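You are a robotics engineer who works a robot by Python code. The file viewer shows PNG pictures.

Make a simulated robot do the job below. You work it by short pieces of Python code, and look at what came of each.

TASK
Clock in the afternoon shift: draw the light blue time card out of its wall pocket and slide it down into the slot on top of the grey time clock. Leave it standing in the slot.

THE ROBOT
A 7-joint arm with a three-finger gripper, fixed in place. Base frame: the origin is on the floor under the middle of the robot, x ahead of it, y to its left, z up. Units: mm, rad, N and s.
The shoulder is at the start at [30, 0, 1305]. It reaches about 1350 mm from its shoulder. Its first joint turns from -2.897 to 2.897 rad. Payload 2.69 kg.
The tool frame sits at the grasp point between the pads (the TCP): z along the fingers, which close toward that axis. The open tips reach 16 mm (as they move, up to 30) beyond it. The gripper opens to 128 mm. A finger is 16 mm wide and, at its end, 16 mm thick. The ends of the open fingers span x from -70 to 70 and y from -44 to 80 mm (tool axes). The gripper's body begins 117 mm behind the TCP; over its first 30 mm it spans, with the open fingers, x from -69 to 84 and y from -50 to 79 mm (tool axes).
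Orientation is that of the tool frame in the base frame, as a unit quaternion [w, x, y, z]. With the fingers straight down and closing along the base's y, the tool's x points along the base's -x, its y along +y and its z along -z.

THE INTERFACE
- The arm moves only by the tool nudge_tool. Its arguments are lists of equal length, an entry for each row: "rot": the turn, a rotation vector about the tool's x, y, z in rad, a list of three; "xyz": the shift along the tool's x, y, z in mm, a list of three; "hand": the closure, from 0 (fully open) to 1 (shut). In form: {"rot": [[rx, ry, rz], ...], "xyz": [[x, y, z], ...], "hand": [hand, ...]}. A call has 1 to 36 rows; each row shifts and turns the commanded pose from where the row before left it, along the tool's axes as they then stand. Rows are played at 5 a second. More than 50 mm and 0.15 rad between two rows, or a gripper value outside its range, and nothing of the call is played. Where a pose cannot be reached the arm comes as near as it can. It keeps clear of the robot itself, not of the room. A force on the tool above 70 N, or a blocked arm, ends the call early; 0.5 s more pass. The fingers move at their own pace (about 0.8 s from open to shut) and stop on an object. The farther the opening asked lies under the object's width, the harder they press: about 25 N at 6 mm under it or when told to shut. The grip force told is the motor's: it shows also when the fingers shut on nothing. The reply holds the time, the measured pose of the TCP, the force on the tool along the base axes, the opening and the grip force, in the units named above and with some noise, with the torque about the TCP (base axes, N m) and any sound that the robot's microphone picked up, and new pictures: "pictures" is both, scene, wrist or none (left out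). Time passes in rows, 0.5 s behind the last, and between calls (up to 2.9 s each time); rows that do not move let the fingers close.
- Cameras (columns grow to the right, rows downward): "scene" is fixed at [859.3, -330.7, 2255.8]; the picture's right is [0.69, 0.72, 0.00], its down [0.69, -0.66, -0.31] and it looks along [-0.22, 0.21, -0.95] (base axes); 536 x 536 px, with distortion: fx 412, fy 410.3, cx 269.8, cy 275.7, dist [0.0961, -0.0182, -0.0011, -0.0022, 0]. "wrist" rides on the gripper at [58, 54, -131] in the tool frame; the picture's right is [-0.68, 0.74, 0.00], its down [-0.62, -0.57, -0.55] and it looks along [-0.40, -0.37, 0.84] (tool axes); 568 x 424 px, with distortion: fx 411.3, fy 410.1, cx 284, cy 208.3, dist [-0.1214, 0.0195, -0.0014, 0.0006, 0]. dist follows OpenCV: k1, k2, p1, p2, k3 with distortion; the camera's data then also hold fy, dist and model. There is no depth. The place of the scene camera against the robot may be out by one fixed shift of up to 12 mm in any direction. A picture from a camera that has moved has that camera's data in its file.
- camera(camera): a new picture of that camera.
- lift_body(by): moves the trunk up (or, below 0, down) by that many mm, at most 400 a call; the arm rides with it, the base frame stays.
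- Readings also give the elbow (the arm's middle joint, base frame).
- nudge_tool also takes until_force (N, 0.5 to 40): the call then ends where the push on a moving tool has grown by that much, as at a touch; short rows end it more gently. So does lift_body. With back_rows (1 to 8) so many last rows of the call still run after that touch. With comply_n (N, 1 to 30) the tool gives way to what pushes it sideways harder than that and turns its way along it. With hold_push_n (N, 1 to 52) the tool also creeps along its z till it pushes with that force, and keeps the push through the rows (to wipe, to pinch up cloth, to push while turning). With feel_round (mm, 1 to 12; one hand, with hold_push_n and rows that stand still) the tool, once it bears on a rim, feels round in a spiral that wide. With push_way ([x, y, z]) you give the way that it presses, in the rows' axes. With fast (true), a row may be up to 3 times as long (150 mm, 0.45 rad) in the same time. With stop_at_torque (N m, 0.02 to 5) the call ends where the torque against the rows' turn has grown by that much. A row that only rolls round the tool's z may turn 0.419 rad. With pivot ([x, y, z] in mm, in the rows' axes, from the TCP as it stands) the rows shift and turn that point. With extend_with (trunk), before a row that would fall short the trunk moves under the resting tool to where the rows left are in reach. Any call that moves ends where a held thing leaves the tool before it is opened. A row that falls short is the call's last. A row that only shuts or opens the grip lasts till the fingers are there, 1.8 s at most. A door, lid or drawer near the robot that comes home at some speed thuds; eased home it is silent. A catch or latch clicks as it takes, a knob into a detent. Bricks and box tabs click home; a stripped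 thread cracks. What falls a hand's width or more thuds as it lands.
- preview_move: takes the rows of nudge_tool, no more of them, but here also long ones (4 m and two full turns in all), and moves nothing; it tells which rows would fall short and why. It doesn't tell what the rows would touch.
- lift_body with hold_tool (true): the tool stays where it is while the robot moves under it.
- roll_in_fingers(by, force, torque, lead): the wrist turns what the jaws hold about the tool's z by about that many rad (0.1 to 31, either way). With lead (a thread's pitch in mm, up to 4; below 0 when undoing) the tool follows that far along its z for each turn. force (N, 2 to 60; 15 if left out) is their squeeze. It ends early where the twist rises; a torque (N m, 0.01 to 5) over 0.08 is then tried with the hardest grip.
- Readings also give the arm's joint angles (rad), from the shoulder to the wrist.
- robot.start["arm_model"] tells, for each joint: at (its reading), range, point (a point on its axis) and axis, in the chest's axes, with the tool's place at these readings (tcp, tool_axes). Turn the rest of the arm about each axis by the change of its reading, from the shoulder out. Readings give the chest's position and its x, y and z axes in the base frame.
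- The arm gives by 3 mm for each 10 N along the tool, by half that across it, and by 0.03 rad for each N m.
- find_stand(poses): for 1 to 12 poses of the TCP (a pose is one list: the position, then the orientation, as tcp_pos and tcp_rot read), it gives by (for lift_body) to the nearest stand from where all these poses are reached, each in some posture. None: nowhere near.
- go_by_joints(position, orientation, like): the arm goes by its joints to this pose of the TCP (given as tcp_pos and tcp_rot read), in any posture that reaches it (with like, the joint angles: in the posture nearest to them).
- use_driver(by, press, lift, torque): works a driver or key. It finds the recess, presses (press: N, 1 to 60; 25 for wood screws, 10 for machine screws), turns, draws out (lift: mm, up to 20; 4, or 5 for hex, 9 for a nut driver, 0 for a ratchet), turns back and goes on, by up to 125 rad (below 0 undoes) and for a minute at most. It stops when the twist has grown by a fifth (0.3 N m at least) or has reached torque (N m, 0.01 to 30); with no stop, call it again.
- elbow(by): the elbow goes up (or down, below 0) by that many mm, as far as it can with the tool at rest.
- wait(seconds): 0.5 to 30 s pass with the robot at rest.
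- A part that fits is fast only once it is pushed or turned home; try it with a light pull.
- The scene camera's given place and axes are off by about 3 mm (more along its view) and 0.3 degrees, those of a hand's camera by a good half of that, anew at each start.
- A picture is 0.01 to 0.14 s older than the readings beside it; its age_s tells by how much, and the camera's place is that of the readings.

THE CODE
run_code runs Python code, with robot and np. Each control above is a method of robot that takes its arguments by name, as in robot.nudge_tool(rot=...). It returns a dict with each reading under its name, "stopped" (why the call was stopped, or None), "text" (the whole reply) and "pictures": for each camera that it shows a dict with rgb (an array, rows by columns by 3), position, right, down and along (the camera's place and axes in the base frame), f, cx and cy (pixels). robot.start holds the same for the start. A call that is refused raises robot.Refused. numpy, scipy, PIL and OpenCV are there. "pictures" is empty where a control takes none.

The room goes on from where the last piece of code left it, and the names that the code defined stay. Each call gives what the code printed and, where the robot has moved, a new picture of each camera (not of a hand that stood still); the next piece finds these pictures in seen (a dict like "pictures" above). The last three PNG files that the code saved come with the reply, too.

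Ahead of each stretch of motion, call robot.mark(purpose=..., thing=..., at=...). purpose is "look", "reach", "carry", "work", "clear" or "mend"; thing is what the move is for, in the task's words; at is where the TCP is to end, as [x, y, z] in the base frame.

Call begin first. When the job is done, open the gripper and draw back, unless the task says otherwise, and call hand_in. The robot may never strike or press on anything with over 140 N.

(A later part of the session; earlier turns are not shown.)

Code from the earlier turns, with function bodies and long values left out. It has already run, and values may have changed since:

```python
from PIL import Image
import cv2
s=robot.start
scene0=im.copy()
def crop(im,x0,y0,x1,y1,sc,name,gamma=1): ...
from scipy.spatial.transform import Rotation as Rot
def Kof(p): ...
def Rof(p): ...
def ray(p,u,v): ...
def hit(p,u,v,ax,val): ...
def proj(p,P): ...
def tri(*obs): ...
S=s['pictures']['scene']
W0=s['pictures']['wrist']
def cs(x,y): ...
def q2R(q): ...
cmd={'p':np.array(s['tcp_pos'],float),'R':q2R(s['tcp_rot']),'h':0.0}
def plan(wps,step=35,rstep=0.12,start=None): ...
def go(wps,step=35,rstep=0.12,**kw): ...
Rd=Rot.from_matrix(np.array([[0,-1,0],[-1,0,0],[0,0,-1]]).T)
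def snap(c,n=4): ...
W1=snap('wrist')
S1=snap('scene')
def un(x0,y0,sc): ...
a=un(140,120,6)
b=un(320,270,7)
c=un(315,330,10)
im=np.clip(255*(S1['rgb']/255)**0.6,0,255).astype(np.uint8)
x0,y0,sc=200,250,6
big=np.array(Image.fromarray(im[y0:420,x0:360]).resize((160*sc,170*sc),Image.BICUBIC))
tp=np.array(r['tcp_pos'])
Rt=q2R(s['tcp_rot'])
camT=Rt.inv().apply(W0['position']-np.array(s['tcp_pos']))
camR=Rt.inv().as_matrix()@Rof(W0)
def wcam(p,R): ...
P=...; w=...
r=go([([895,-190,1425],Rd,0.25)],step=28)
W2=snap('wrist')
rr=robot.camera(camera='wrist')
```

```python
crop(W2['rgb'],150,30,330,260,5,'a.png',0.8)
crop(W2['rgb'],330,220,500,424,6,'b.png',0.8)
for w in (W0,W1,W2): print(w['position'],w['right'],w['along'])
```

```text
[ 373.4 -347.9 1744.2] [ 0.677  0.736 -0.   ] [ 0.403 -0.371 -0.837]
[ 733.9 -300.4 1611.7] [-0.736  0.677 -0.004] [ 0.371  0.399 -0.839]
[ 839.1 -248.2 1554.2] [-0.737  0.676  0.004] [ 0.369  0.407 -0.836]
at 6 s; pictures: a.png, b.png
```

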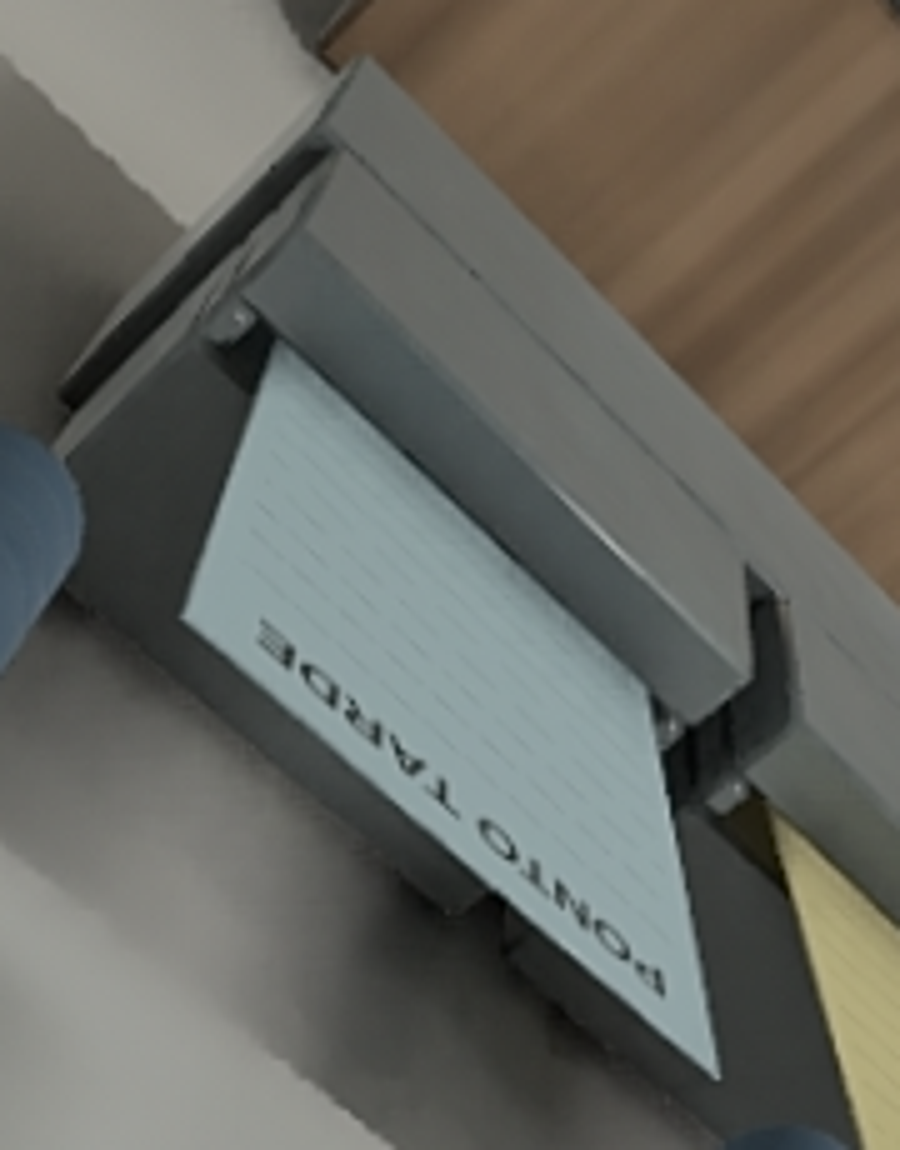

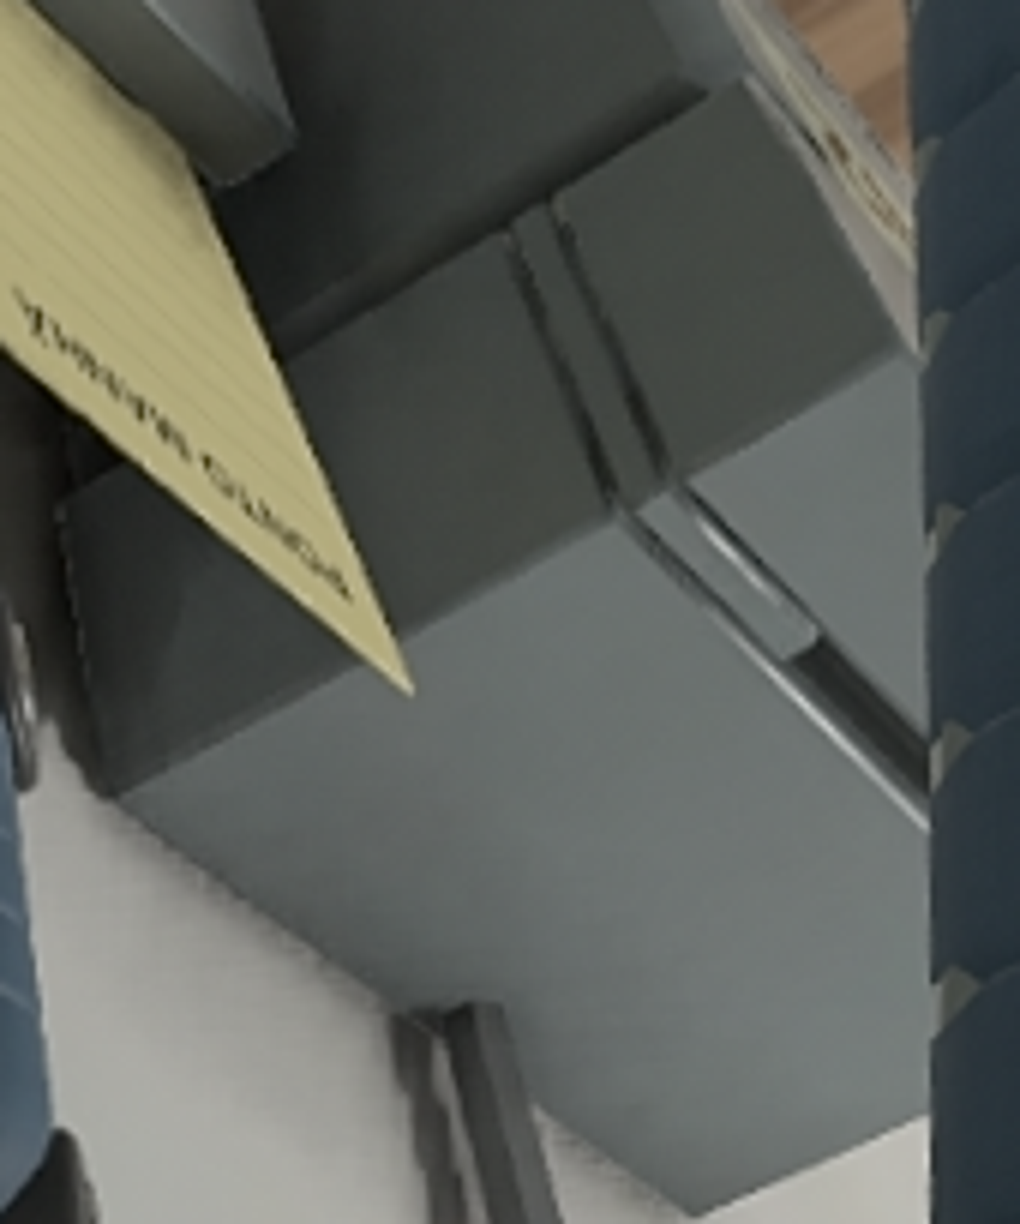

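```python
a2=un(150,30,5);b2=un(330,220,6)
T={'cardTL':(a(172,808),a2(180,617)),'cardTR':(a(620,1137),a2(721,1082)),
'cardL0':(a(281,422),a2(277,337)),'cardR0':(a(626,700),a2(646,688)),
'baseFLbot':(a(383,58),a2(365,53)),'baseFLtop':(a(325,188),a2(316,126)),'baseBLtop':(a(97,405),a2(56,395)),
'pocketFL':(a(298,335),a2(302,222)),'pocketFR':(a(718,700),a2(751,680)),'glintL':(a(249,404),a2(241,317)),'glintR':(a(650,737),a2(673,725)),
'clockFL':(b(507,378),b2(908,345)),'seamB':(b(272,512),b2(615,513)),'seamF':(b(315,487),b2(668,483)),
'slotLB':(b(443,632),b2(783,662)),'slotLF':(b(480,608),b2(822,637)),'seamBlow':(b(220,228),b2(505,230))}
for k,(p1,p2) in T.items(): print(k,tri((W1,*p1),(W2,*p2)))
print(tri((W1,203.5,99.5),(W2,*a2(316,52))))
```

```text
cardTL (array([ 931.821, -216.122, 1373.731]), [0.47, 0.47])
cardTR (array([ 931.711, -137.454, 1373.909]), [0.57, 0.57])
cardL0 (array([ 943.045, -216.847, 1265.741]), [0.32, 0.32])
cardR0 (array([ 944.763, -136.767, 1260.711]), [0.54, 0.54])
baseFLbot (array([ 930.04 , -230.801, 1155.997]), [0.22, 0.22])
baseFLtop (array([ 930.247, -230.806, 1216.134]), [0.37, 0.37])
baseBLtop (array([ 996.903, -230.873, 1214.933]), [0.47, 0.47])
pocketFL (array([ 927.599, -225.814, 1267.362]), [0.28, 0.28])
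pocketFR (array([ 929.879, -128.312, 1265.585]), [0.67, 0.67])
glintL (array([ 945.111, -222.324, 1264.415]), [0.29, 0.29])
glintR (array([ 944.001, -131.058, 1266.541]), [0.68, 0.68])
clockFL (array([ 869.912,    5.654, 1334.148]), [0.84, 0.84])
seamB (array([ 913.771,    8.609, 1331.749]), [1.13, 1.13])
seamF (array([ 905.63 ,    8.425, 1331.813]), [1.03, 1.03])
slotLB (array([ 911.51 ,   51.137, 1332.578]), [0.68, 0.68])
slotLF (array([ 905.684,   53.949, 1329.716]), [0.53, 0.53])
seamBlow (array([ 912.746,    6.144, 1275.85 ]), [0.64, 0.64])
(array([1000.656, -229.451,  892.679]), [0.97, 0.97])
at 6 s; pictures: none, as the robot has not moved
```

```python
def tilt(deg): return Rot.from_euler('y',-deg,degrees=True)*Rd
Rg=tilt(5);print(Rg.as_matrix())
off=np.array([1.7,-1.2,1.5])
G=np.array([938,-177,1355.]);zax=Rg.apply([0,0,1])
robot.mark(purpose='reach',thing='light blue time card',at=G.tolist())
r=go([(G-60*zax+off,Rg,0.5,15),(G+off,Rg,0.62,15)])
W3=snap('wrist');S3=snap('scene')
crop(W3['rgb'],0,0,568,424,2,'a.png',0.8)
print(W3['position'],proj(W3,[[931.8,-216.1,1373.7],[931.7,-137.5,1373.9]]))
```

```text
[[ 0.    -0.996  0.087]
 [-1.     0.     0.   ]
 [ 0.    -0.087 -0.996]]
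time_s: 8.1
tcp_pos: [938.6, -177.2, 1355.4]
tcp_rot: [-0.029, 0.707, -0.705, 0.031]
ft_force: [0.9, 0.5, 0.0]
ft_torque: [0.0, 0.02, -0.01]
gripper_width: 49.0
grip_force: 0.0
joint angles: [0.197, 0.618, 0.209, 0.929, 0.014, 1.3, -1.773]
elbow: [417.5, -76.7, 1682.4]
joints allow a turn about the tool's z of: [4.712, -1.222]
trunk travel left (down, up): [-252.0, 98.0]
chest position: [0.9, -0.5, 1304.5]
chest axes: [[1.0, 0.0001, -0.0003], [-0.0001, 1.0, 0.0], [0.0003, 0.0, 1.0]]
[ 872.1 -235.3 1479.6] [[202.57  139.37 ]
 [363.686 285.328]]
at 8 s; pictures: scene, wrist, a.png
```

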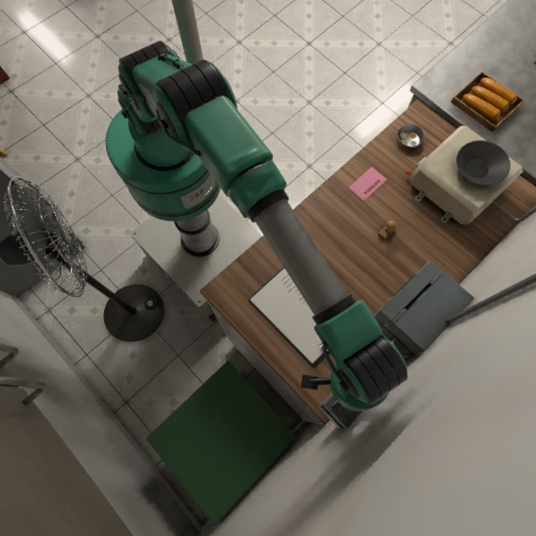

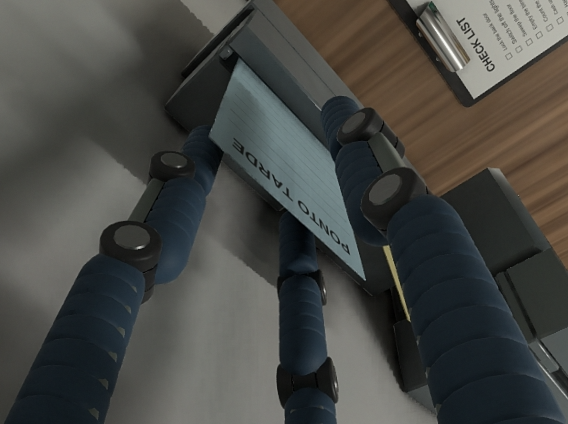

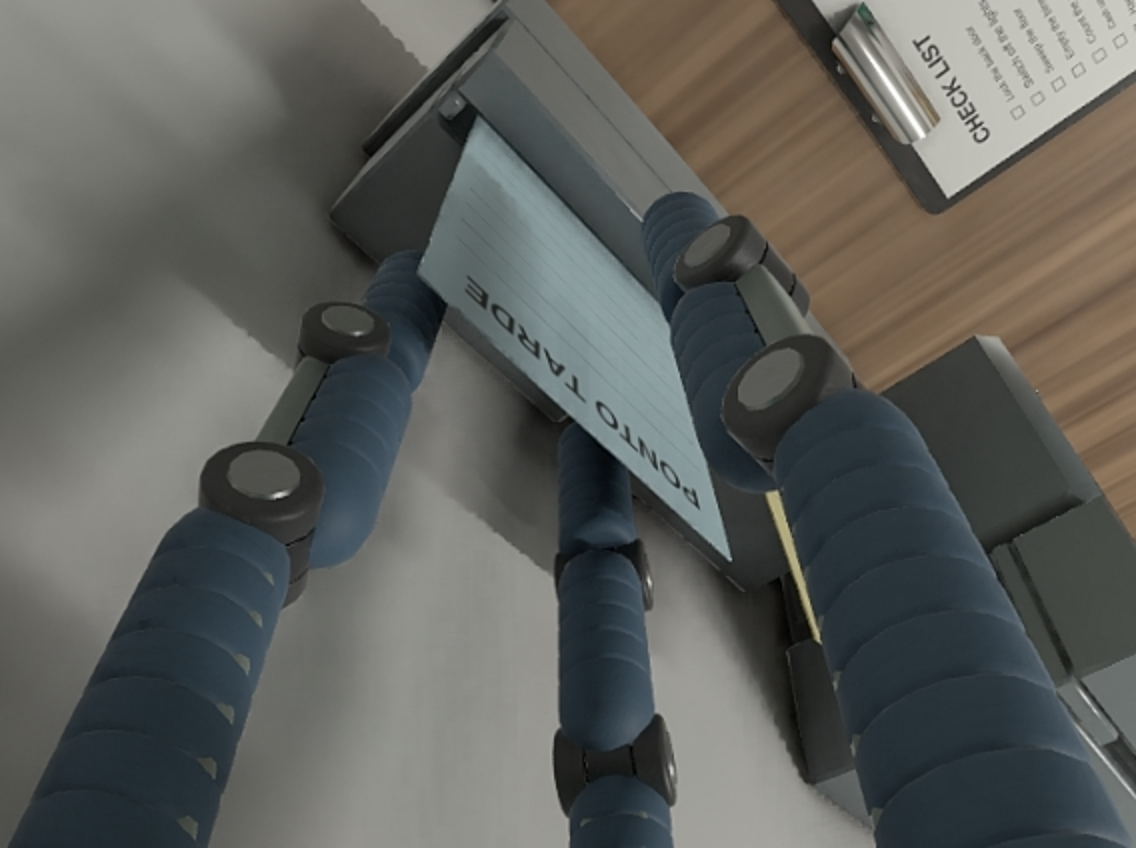

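```python
h=un(0,0,2)
p3=np.array(r['tcp_pos']);R3=q2R(r['tcp_rot'])
for k,q in {'cardTL':h(416,273),'cardTR':h(731,563),'glintL':h(456,101),'baseBLtop':h(362,149),'seamB':h(1072,678),'seamBlow':h(1010,543)}.items():
    P,e=tri((W1,*T[k][0]),(W2,*T[k][1]),(W3,*q));print(k,P,e,R3.inv().apply(P-p3))
crop(W3['rgb'],150,0,400,300,4,'a.png',0.7)
print(proj(W3,[p3,p3+R3.apply([0,0,20])]))
```

```text
cardTL [ 930.19  -216.372 1375.266] [0.1, 1.09, 1.11] [ 39.208   6.809 -20.402]
cardTR [ 931.325 -137.619 1373.554] [0.93, 0.61, 1.09] [-39.547   5.592 -18.812]
glintL [ 943.948 -222.424 1266.122] [0.05, 0.73, 0.71] [44.975  2.377 89.532]
baseBLtop [ 996.719 -230.392 1214.412] [0.18, 1.07, 1.21] [ 52.933 -45.793 145.553]
seamB [ 906.555   -4.067 1341.113] [2.7, 3.6, 4.95] [-173.261   32.631   11.048]
seamBlow [ 905.157   -8.037 1289.697] [1.76, 3.7, 4.16] [-169.446   38.397   62.171]
[[280.618 199.014]
 [281.082 173.326]]
at 8 s; pictures: a.png
```

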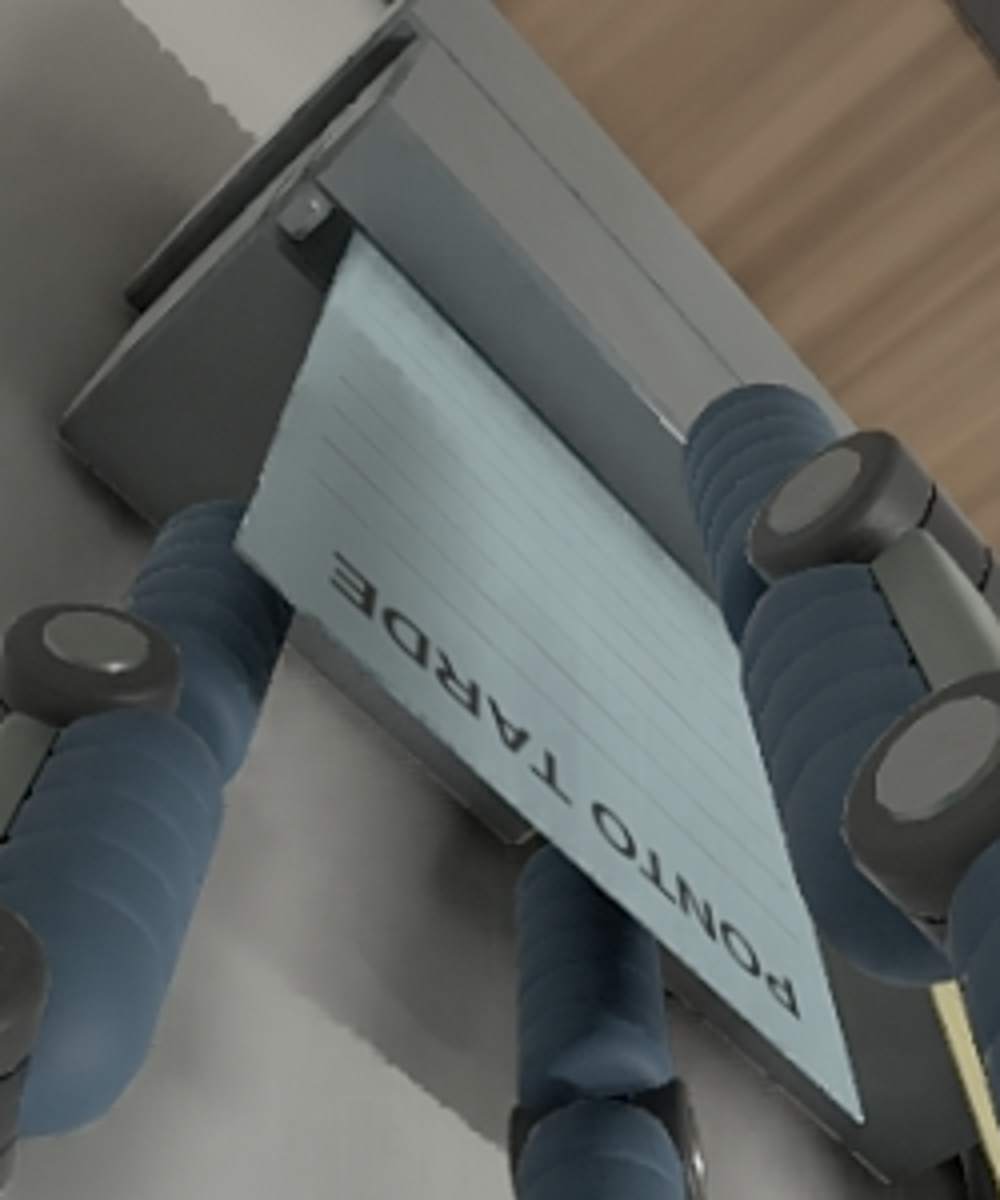

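```python
robot.mark(purpose='reach',thing='light blue time card',at=G.tolist())
Z=[0,0,0]
r=robot.nudge_tool(rot=[Z]*4,xyz=[Z]*4,hand=[0.76,0.87,1,1]);cmd['h']=1.0
print(r['text'])
W4=snap('wrist');r4=r
crop(W4['rgb'],150,0,400,300,4,'a.png',0.7)
```

```text
time_s: 9.8
tcp_pos: [939.9, -177.7, 1356.0]
tcp_rot: [-0.029, 0.707, -0.705, 0.031]
ft_force: [0.2, 0.6, 0.8]
mean force: [-0.22, 0.13, -0.02]
ft_torque: [-0.03, -0.05, 0.01]
gripper_width: 5.5
grip_force: 24.0
joint angles: [0.197, 0.621, 0.206, 0.923, 0.014, 1.304, -1.773]
elbow: [415.5, -75.7, 1683.0]
joints allow a turn about the tool's z of: [4.712, -1.222]
trunk travel left (down, up): [-252.0, 98.0]
chest position: [0.7, -0.5, 1304.5]
chest axes: [[1.0, 0.0001, -0.0002], [-0.0001, 1.0, 0.0], [0.0002, 0.0, 1.0]]
at 10 s; pictures: scene, wrist, a.png
```

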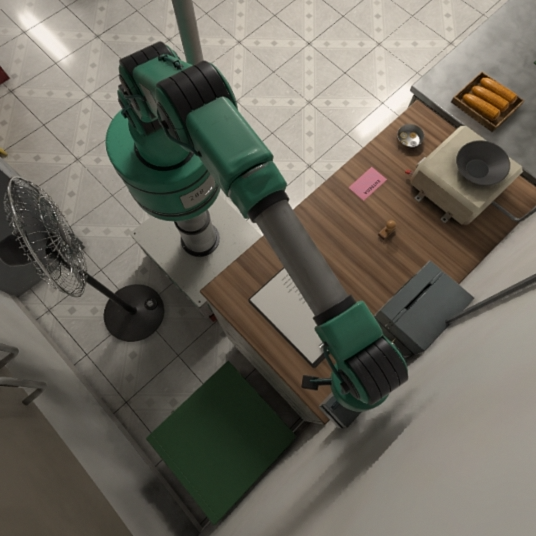

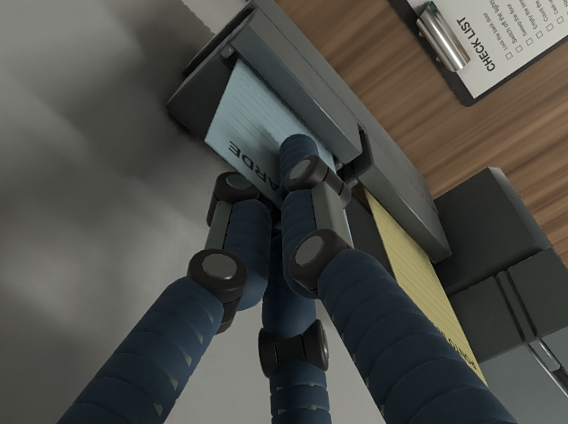

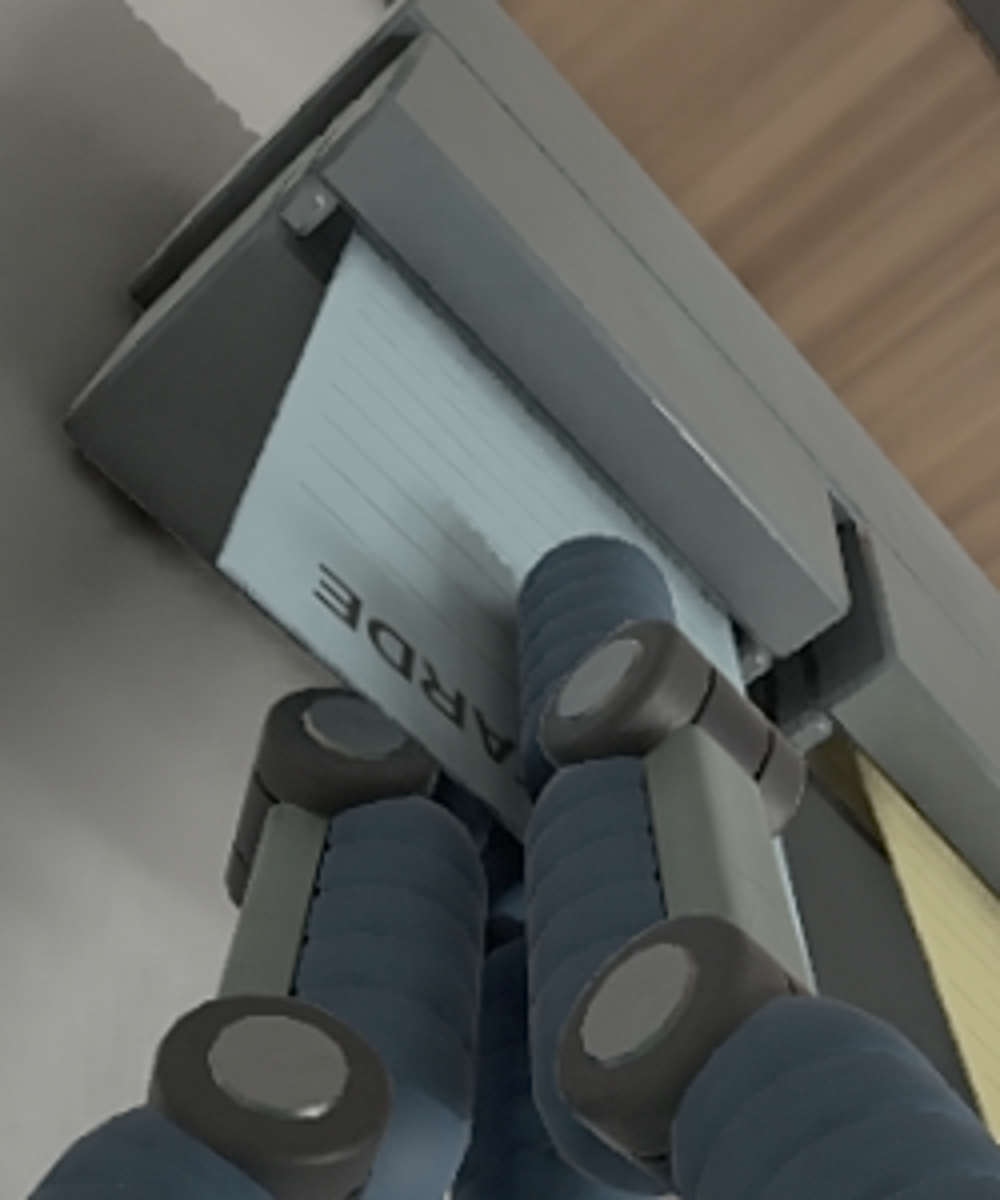

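```python
P=cmd['p']-85*zax
robot.mark(purpose='work',thing='light blue time card',at=P.round().tolist())
r=go([(cmd['p']-10*zax,Rg,1,10),(P,Rg,1,15)])
W5=snap('wrist');S5=snap('scene');r5=r
crop(W5['rgb'],150,0,400,300,4,'a.png',0.7)
```

```text
time_s: 11.7
tcp_pos: [930.6, -177.2, 1440.7]
tcp_rot: [-0.029, 0.707, -0.705, 0.031]
ft_force: [-0.4, -0.1, -0.7]
ft_torque: [-0.02, 0.01, 0.0]
gripper_width: 5.5
grip_force: 23.4
joint angles: [0.199, 0.623, 0.138, 0.85, 0.014, 1.442, -1.772]
elbow: [408.9, -76.8, 1694.3]
joints allow a turn about the tool's z of: [4.712, -1.222]
trunk travel left (down, up): [-252.0, 98.0]
chest position: [0.8, -0.6, 1304.5]
chest axes: [[1.0, 0.0001, -0.0003], [-0.0001, 1.0, 0.0001], [0.0003, -0.0001, 1.0]]
at 12 s; pictures: scene, wrist, a.png
```

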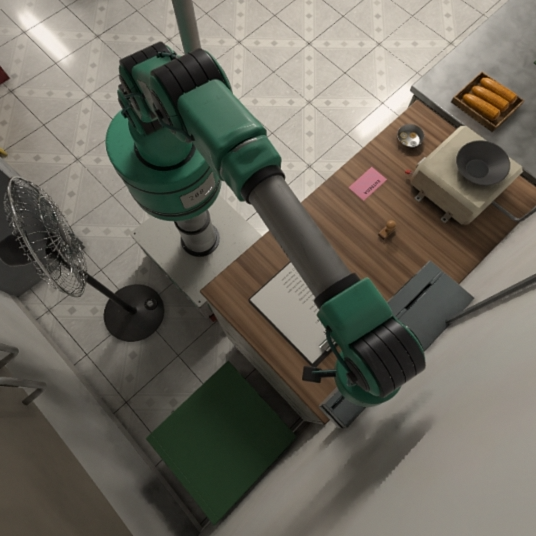

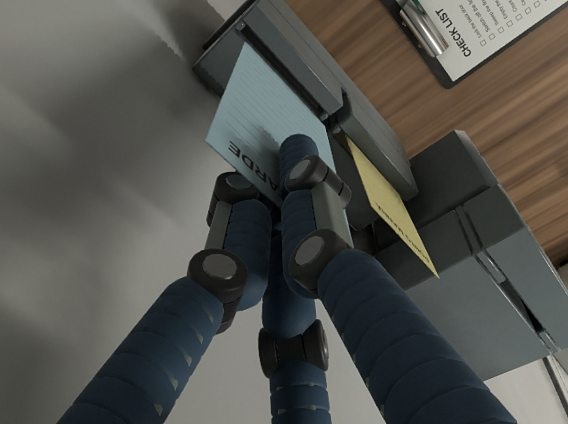

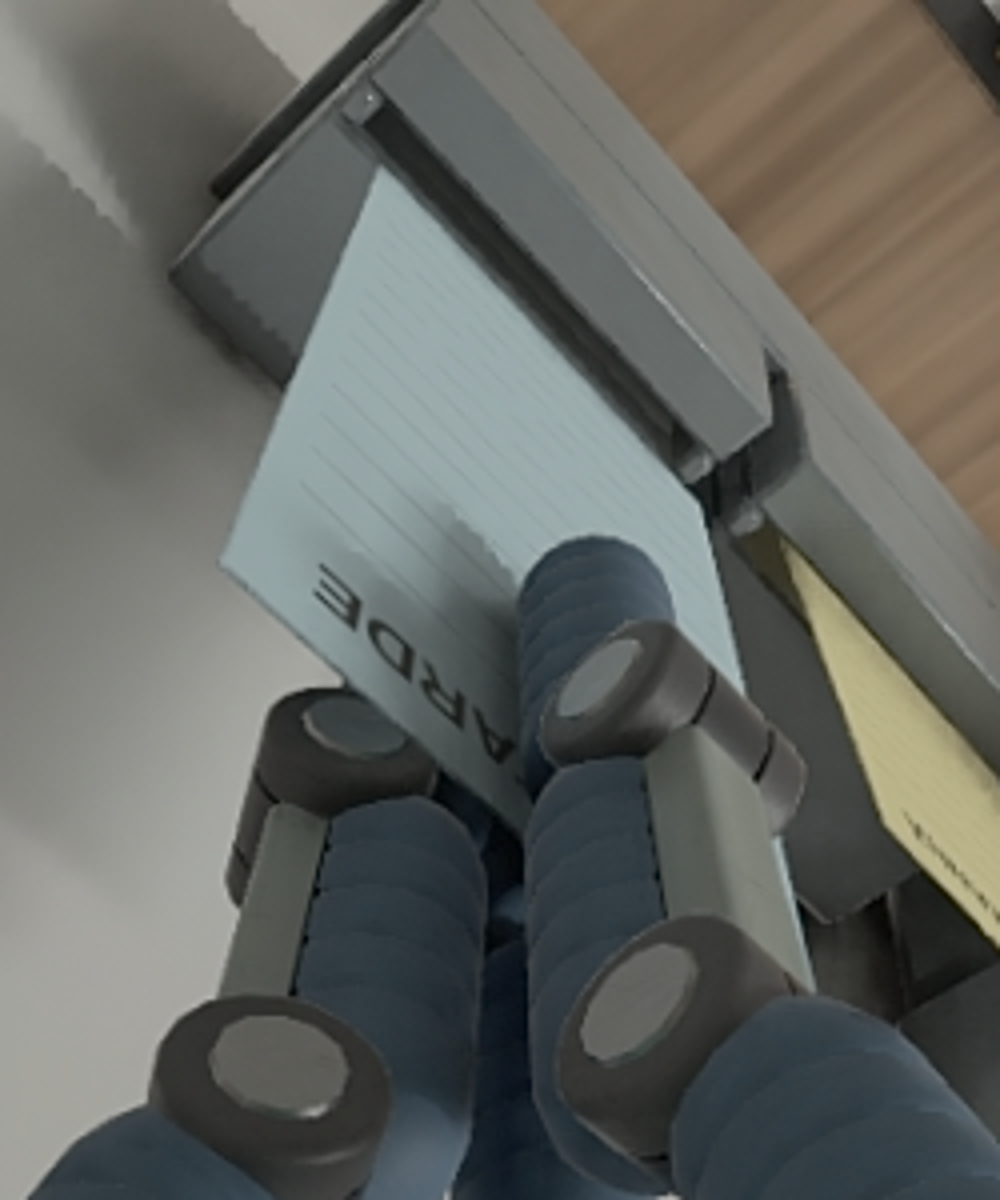

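```python
a5=un(150,0,4)
WT=wcam([0,0,0],Rot.identity())
for y in (2,3,4):
    print(y,[hit(WT,*a5(*q),1,y) for q in [(219,562),(381,164),(700,503),(815,990)]])
crop(W5['rgb'],408,190,568,390,6,'b.png',0.7)
for w,rr in ((W3,None),(W4,r4),(W5,r5)):
    if rr: 
        R=q2R(rr['tcp_rot']);print(R.inv().apply(w['position']-rr['tcp_pos']))
```

```text
2 [array([ 38.673,   2.   , -15.67 ]), array([ 39.21 ,   2.   , 137.807]), array([-39.074,   2.   , 139.914]), array([-40.779,   2.   ,   5.722])]
3 [array([ 39.076,   3.   , -17.883]), array([ 39.602,   3.   , 132.642]), array([-37.175,   3.   , 134.708]), array([-38.848,   3.   ,   3.098])]
4 [array([ 39.479,   4.   , -20.096]), array([ 39.994,   4.   , 127.476]), array([-35.277,   4.   , 129.502]), array([-36.916,   4.   ,   0.473])]
[  58.293   54.125 -129.989]
[  57.794   53.817 -130.064]
at 12 s; pictures: b.png
```

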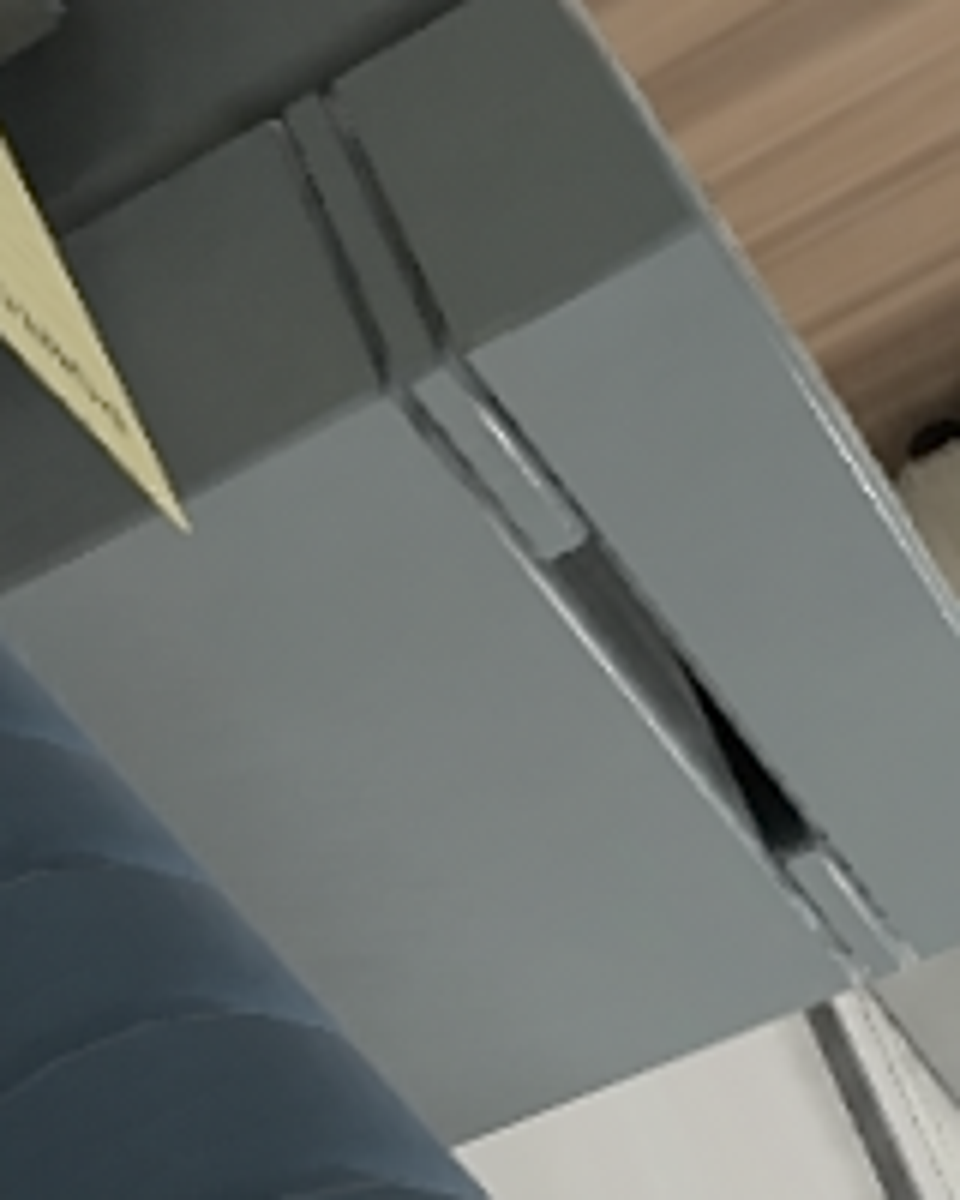

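```python
from scipy.optimize import least_squares
b5=un(408,190,6)
V={'W1':W1,'W2':W2,'W3':W3,'W4':W4,'W5':W5,'S':S}
O=[]
for k,(p1,p2) in T.items():
    if k in('cardL0','cardR0'): continue
    O+= [(k,'W1',p1),(k,'W2',p2)]
O+=[('cardTL','W3',a5(234,545)),('cardTR','W3',a5(863,1125)),('glintL','W3',a5(313,203)),('baseBLtop','W3',a5(124,296)),('pocketBL','W3',a5(57,432)),('pocketBL','W1',a(45,570)),('seamF','W3',h(1072,678)),
('glintL','W4',a5(320,199)),('glintR','W4',a5(760,660)),('baseBLtop','W4',a5(129,293)),('pocketBL','W4',a5(63,424)),
('glintL','W5',a5(369,98)),('glintR','W5',a5(704,459)),('baseBLtop','W5',a5(209,188)),('pocketBL','W5',a5(167,275)),
('clockFL','W5',b5(706,220)),('seamB','W5',b5(390,392)),('seamF','W5',b5(448,357)),('seamBlow','W5',b5(280,120)),
('slotLB','W5',b5(540,565)),('slotLF','W5',b5(595,535)),('slotRB','W5',b5(775,863)),('slotRF','W5',b5(824,838)),
('slotRB','W1',b(735,856)),('slotRF','W1',b(772,838)),('seamRB','W1',b(843,947)),('seamRF','W1',b(884,928)),('seamRB','W5',b5(862,980)),('seamRF','W5',b5(912,960)),
('yelTR','W5',b5(192,535)),('yelTR','W2',b2(414,698)),('yelTR','S',c(808,85)),
('cardTR','S',c(468,447)),('pocketBL','S',c(320,975)),('baseFLtop','S',c(55,765)),('baseBLtop','S',c(272,985)),('clockFL','S',cs(420,362)),('clockFR','S',cs(722,63)),('clockFR','W1',b(1053,850)),
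('clockBL','S',cs(683,600)),('clockBL','W2',b2(108,797)),('clockBR','S',cs(985,290)),('clockBR','W2',b2(696,1219)),
('desk','S',c(95,945)),('desk','W1',(203.5,99.5)),('desk','W2',a2(316,52))]
def pert(p,d):
    q=dict(p);M=Rof(p);q['position']=p['position']+M@d[:3];M=M@Rot.from_rotvec(d[3:]).as_matrix();q['right'],q['down'],q['along']=M.T;return q
def BA(V,O):
    names=sorted({o[0] for o in O});vn=list(V)
    P0=np.array([tri(*[(V[v],*u) for k,v,u in O if k==n])[0] for n in names])
    def cams(x):
        he=x[:6]*[1.7,1.7,2,.003,.003,.003];C={}
        for i,v in enumerate(vn):
            d=x[6+6*i:12+6*i]
            C[v]=pert(V[v],d*[7,7,7,.005,.005,.005]) if v=='S' else pert(V[v],he+d*[.7,.7,.7,.0025,.0025,.0025])
        return C,he
    n0=6+6*len(vn)
    def f(x):
        C,_=cams(x);P=x[n0:].reshape(-1,3);res=[x[:n0]]
        for v in vn:
            oo=[o for o in O if o[1]==v]
            res.append(((proj(C[v],P[[names.index(o[0]) for o in oo]])-np.array([o[2] for o in oo]))/0.5).ravel())
        top=[i for i,n in enumerate(names) if n.startswith(('slot','clock','seam')) and 'low' not in n]
        res.append((P[top,2]-P[top,2].mean())/0.7)
        return np.concatenate(res)
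    sol=least_squares(f,np.r_[np.zeros(n0),P0.ravel()],loss='soft_l1',f_scale=2)
    C,he=cams(sol.x);print('cost',sol.cost,'he',he,'scene',C['S']['position']-S['position'])
    return dict(zip(names,sol.x[n0:].reshape(-1,3))),C,he
PT,C,he=BA(V,O)
for k,v in PT.items(): print(k,v)
```

```text
cost 22.037743785062567 he [-0.588  0.038  0.67   0.002  0.003  0.001] scene [-7.07   3.625  3.407]
baseBLtop [ 999.883 -229.761 1205.906]
baseFLbot [ 930.534 -230.053 1148.876]
baseFLtop [ 930.884 -230.192 1210.15 ]
cardTL [ 933.594 -215.173 1368.784]
cardTR [ 933.061 -135.812 1370.044]
clockBL [ 997.677    8.729 1330.099]
clockBR [ 997.286  184.796 1330.173]
clockFL [ 870.143    8.697 1330.303]
clockFR [ 870.648  185.048 1329.672]
desk [1000.632 -228.853  882.866]
glintL [ 946.804 -221.544 1257.758]
glintR [ 945.599 -128.864 1260.455]
pocketBL [ 998.664 -224.824 1258.769]
pocketFL [ 928.631 -225.044 1261.52 ]
pocketFR [ 930.756 -126.44  1260.264]
seamB [ 913.613    9.36  1329.883]
seamBlow [ 912.401    7.601 1273.528]
seamF [ 905.313    8.94  1329.918]
seamRB [ 912.569  183.591 1330.035]
seamRF [ 904.102  183.686 1330.052]
slotLB [ 912.017   53.13  1329.825]
slotLF [ 904.366   52.119 1330.022]
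slotRB [ 912.001  142.644 1329.685]
slotRF [ 903.857  141.69  1329.867]
yelTR [ 932.492  -28.293 1371.465]
at 12 s; pictures: none, as the robot has not moved
```

```python
print(cmd['p']-r5['tcp_pos'])
off=np.array([1.2,-1.0,1.0])
robot.mark(purpose='carry',thing='light blue time card',at=[910.5,97,1480])
wps=[(np.array([910,-166,1482])+off,Rd,1,17),(np.array([908,-140,1497])+off,Rd,1,32),(np.array([910,60,1497])+off,Rd,1,30),(np.array([910.5,85,1492])+off,Rd,1,26),(np.array([910.5,97,1480])+off,Rd,1,10)]
pv=robot.preview_move(**plan(wps)[0])['text'];print(pv)
if 'every row' in pv:
    r=go(wps);r6=r
    W6=snap('wrist');S6=snap('scene')
    crop(W6['rgb'],190,0,370,180,6,'a.png',0.7)
```

```text
[ 1.692 -1.     0.477]
every row is in reach
time_s: 14.9
tcp_pos: [910.0, 97.8, 1482.1]
tcp_rot: [0.002, 0.708, -0.706, -0.001]
ft_force: [0.0, 0.6, 0.5]
ft_torque: [-0.02, -0.02, 0.01]
gripper_width: 5.5
grip_force: 23.1
joint angles: [-0.11, 0.63, 0.101, 0.813, 0.0, 1.6, -1.461]
elbow: [406.5, 42.2, 1700.2]
joints allow a turn about the tool's z of: [4.363, -1.396]
trunk travel left (down, up): [-252.0, 98.0]
chest position: [0.4, -0.6, 1304.5]
chest axes: [[1.0, 0.0001, 0.0001], [-0.0001, 1.0, 0.0001], [-0.0001, -0.0001, 1.0]]
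at 15 s; pictures: scene, wrist, a.png
```

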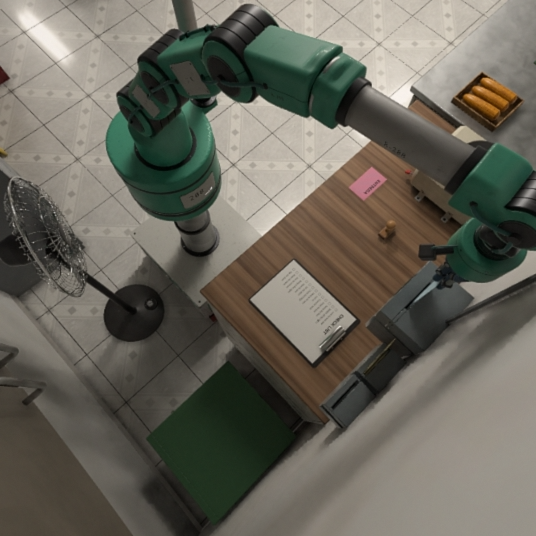

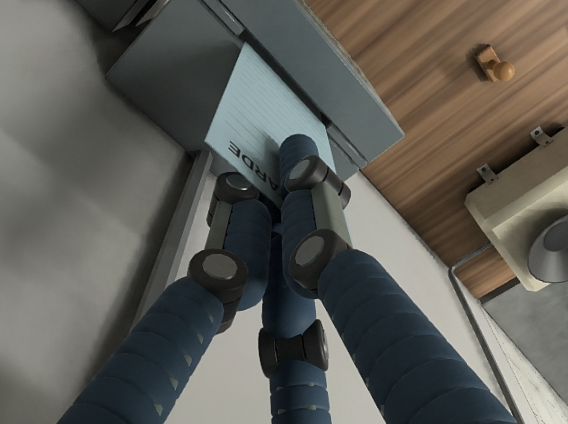

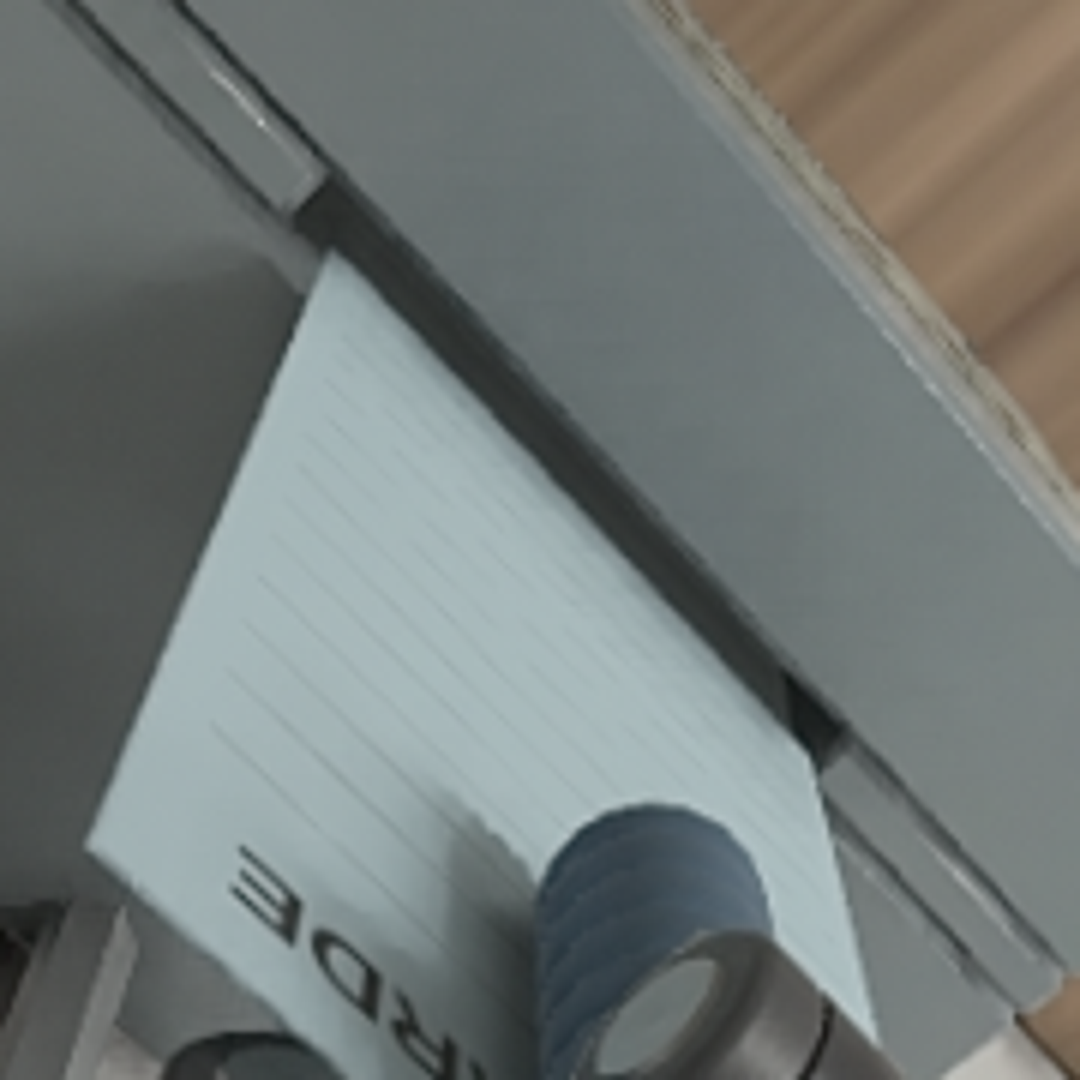

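```python
a6=un(190,0,6)
V['W6']=W6
O6=O+[('slotLB','W6',a6(284,218)),('slotLF','W6',a6(333,167)),('slotRF','W6',a6(853,730)),('seamRB','W6',a6(1015,1018)),('seamRF','W6',a6(1066,975))]
PT,C,he=BA(V,O6)
for k in ['slotLB','slotLF','slotRB','slotRF']: print(k,PT[k])
for z in (1338,1341,1344,1347):
    L,Rr=hit(C['W6'],*a6(332,247),2,z),hit(C['W6'],*a6(810,755),2,z);print(z,L,Rr,np.linalg.norm(L-Rr))
crop(S6['rgb'],385,250,475,335,11,'a.png',0.6)
print((proj(C['S'],[[908,57,1342],[908,137,1342],[908,57,1500],[908,137,1500]])-[385,250]+.5)*11)
```

```text
cost 24.601203079268892 he [-0.499 -0.13   0.953  0.002  0.003  0.001] scene [-7.063  3.135  6.224]
slotLB [ 912.504   54.83  1328.547]
slotLF [ 904.931   54.575 1328.266]
slotRB [ 912.65   145.136 1328.275]
slotRF [ 904.278  142.846 1329.01 ]
1338 [ 909.053   59.871 1338.   ] [ 908.533  138.412 1338.   ] 78.54314553084289
1341 [ 908.489   59.644 1341.   ] [ 907.975  137.322 1341.   ] 77.67920612781609
1344 [ 907.925   59.418 1344.   ] [ 907.417  136.232 1344.   ] 76.81526672478924
1347 [ 907.361   59.192 1347.   ] [ 906.859  135.141 1347.   ] 75.95132732176243
[[253.021 626.761]
 [504.539 371.724]
 [547.759 410.559]
 [844.124 110.775]]
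at 15 s; pictures: a.png
```

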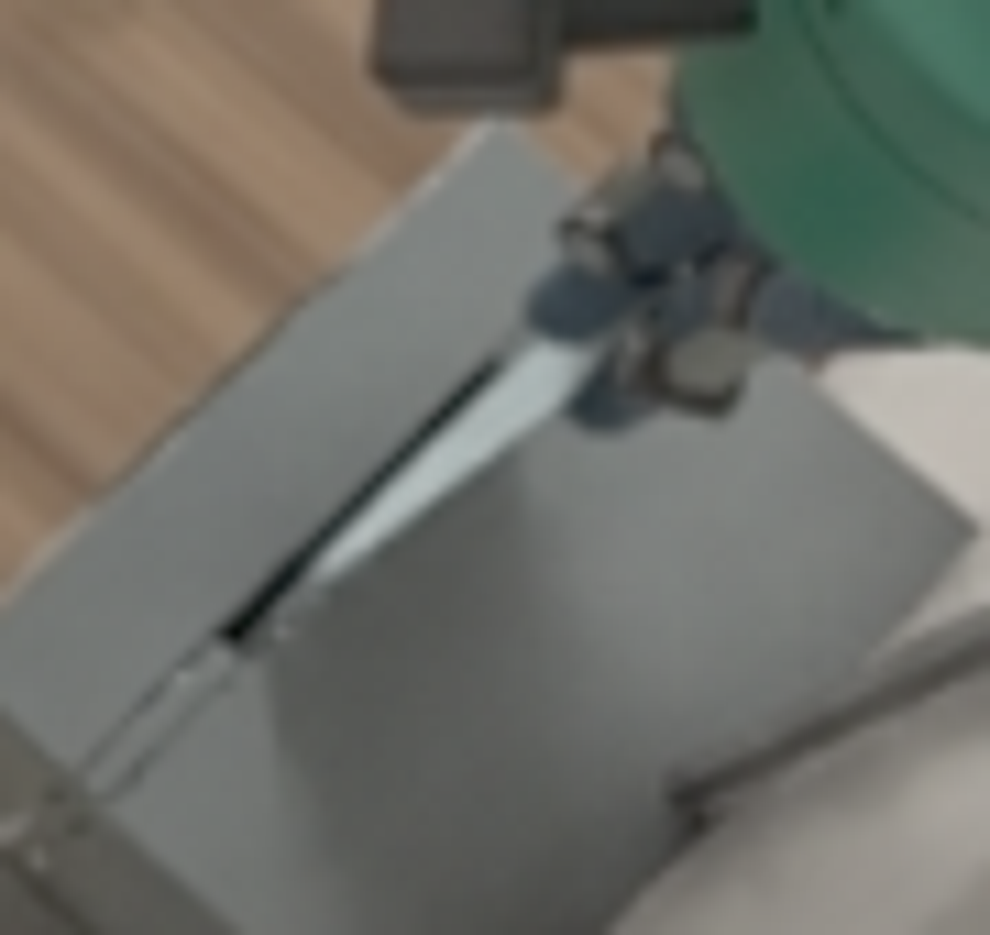

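```python
robot.mark(purpose='work',thing='light blue time card',at=[910,98,1417])
p=cmd['p'].copy()
r=go([(p+[0,0,-50],Rd,1,5),(p+[0,0,-80],Rd,1,2)],until_force=3.5);r7=r
W7=snap('wrist');S7=snap('scene')
crop(W7['rgb'],170,0,390,220,5,'a.png',0.7)
```

```text
time_s: 19.4
tcp_pos: [911.0, 96.8, 1416.4]
tcp_rot: [0.002, 0.707, -0.707, -0.001]
ft_force: [0.0, -0.1, 1.7]
ft_torque: [-0.08, 0.02, 0.01]
gripper_width: 5.5
grip_force: 23.4
joint angles: [-0.11, 0.592, 0.168, 0.911, 0.0, 1.475, -1.463]
elbow: [405.5, 41.5, 1702.4]
joints allow a turn about the tool's z of: [4.363, -1.396]
trunk travel left (down, up): [-252.0, 98.0]
chest position: [0.7, -0.5, 1304.5]
chest axes: [[1.0, 0.0001, -0.0001], [-0.0001, 1.0, 0.0], [0.0001, 0.0, 1.0]]
stopped in row 20: the force on the tool changed by as much as was asked; the commanded pose now lies on the row's line, as far along as the tool got
at 19 s; pictures: scene, wrist, a.png
```

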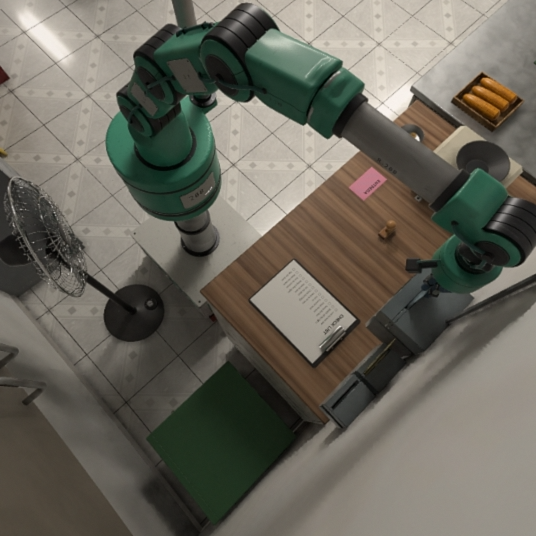

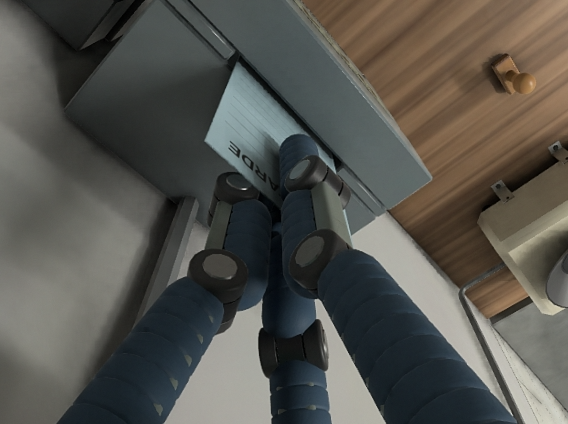

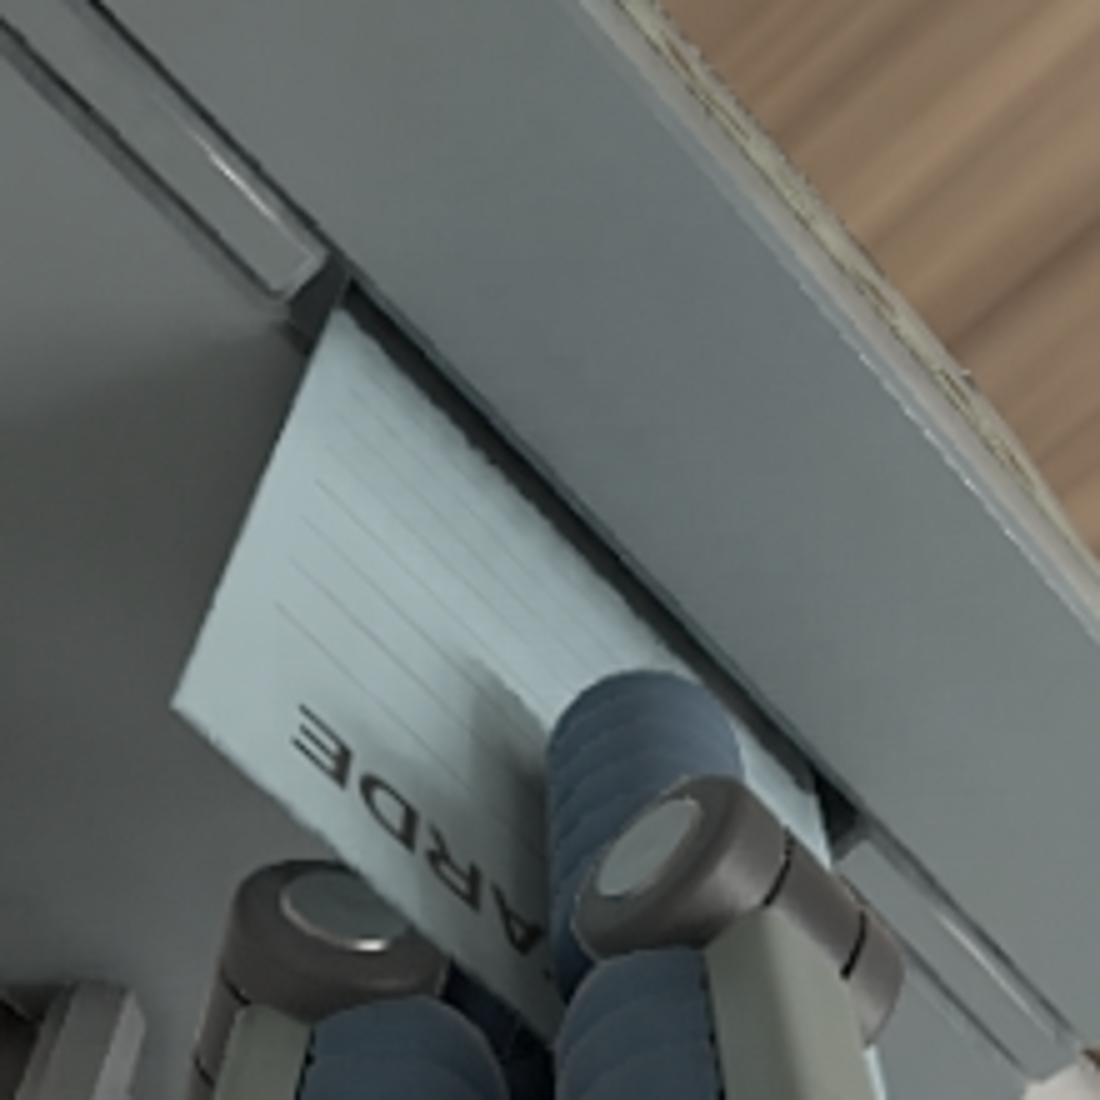

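```python
p=cmd['p'].copy()
robot.mark(purpose='clear',thing='light blue time card',at=(p+[-90,0,110]).round().tolist())
r=go([(p,None,0.85),(p,None,0.62),(p,None,0.4),(p+[0,0,4],None,0.2),(p+[0,0,16],None,0),(p+[0,0,66],None,0,25),(p+[-20,0,88],None,0,30),(p+[-90,0,110],None,0,26)])
W8=snap('wrist');S8=snap('scene')
crop(W8['rgb'],0,0,568,424,2,'a.png',0.8)
crop(S8['rgb'],310,230,490,440,5,'b.png',0.6)
```

```text
time_s: 23.1
tcp_pos: [820.1, 97.8, 1523.4]
tcp_rot: [-0.001, 0.707, -0.707, 0.0]
ft_force: [0.4, 0.0, -0.3]
ft_torque: [0.0, 0.03, -0.01]
gripper_width: 127.6
grip_force: 0.1
joint angles: [-0.12, 0.386, 0.162, 1.047, 0.002, 1.545, -1.45]
elbow: [314.4, 31.8, 1771.2]
joints allow a turn about the tool's z of: [4.363, -1.571]
trunk travel left (down, up): [-252.0, 98.0]
chest position: [0.7, -0.1, 1305.0]
chest axes: [[1.0, 0.0001, -0.0007], [-0.0001, 1.0, -0.0001], [0.0007, 0.0001, 1.0]]
at 23 s; pictures: scene, wrist, a.png, b.png
```

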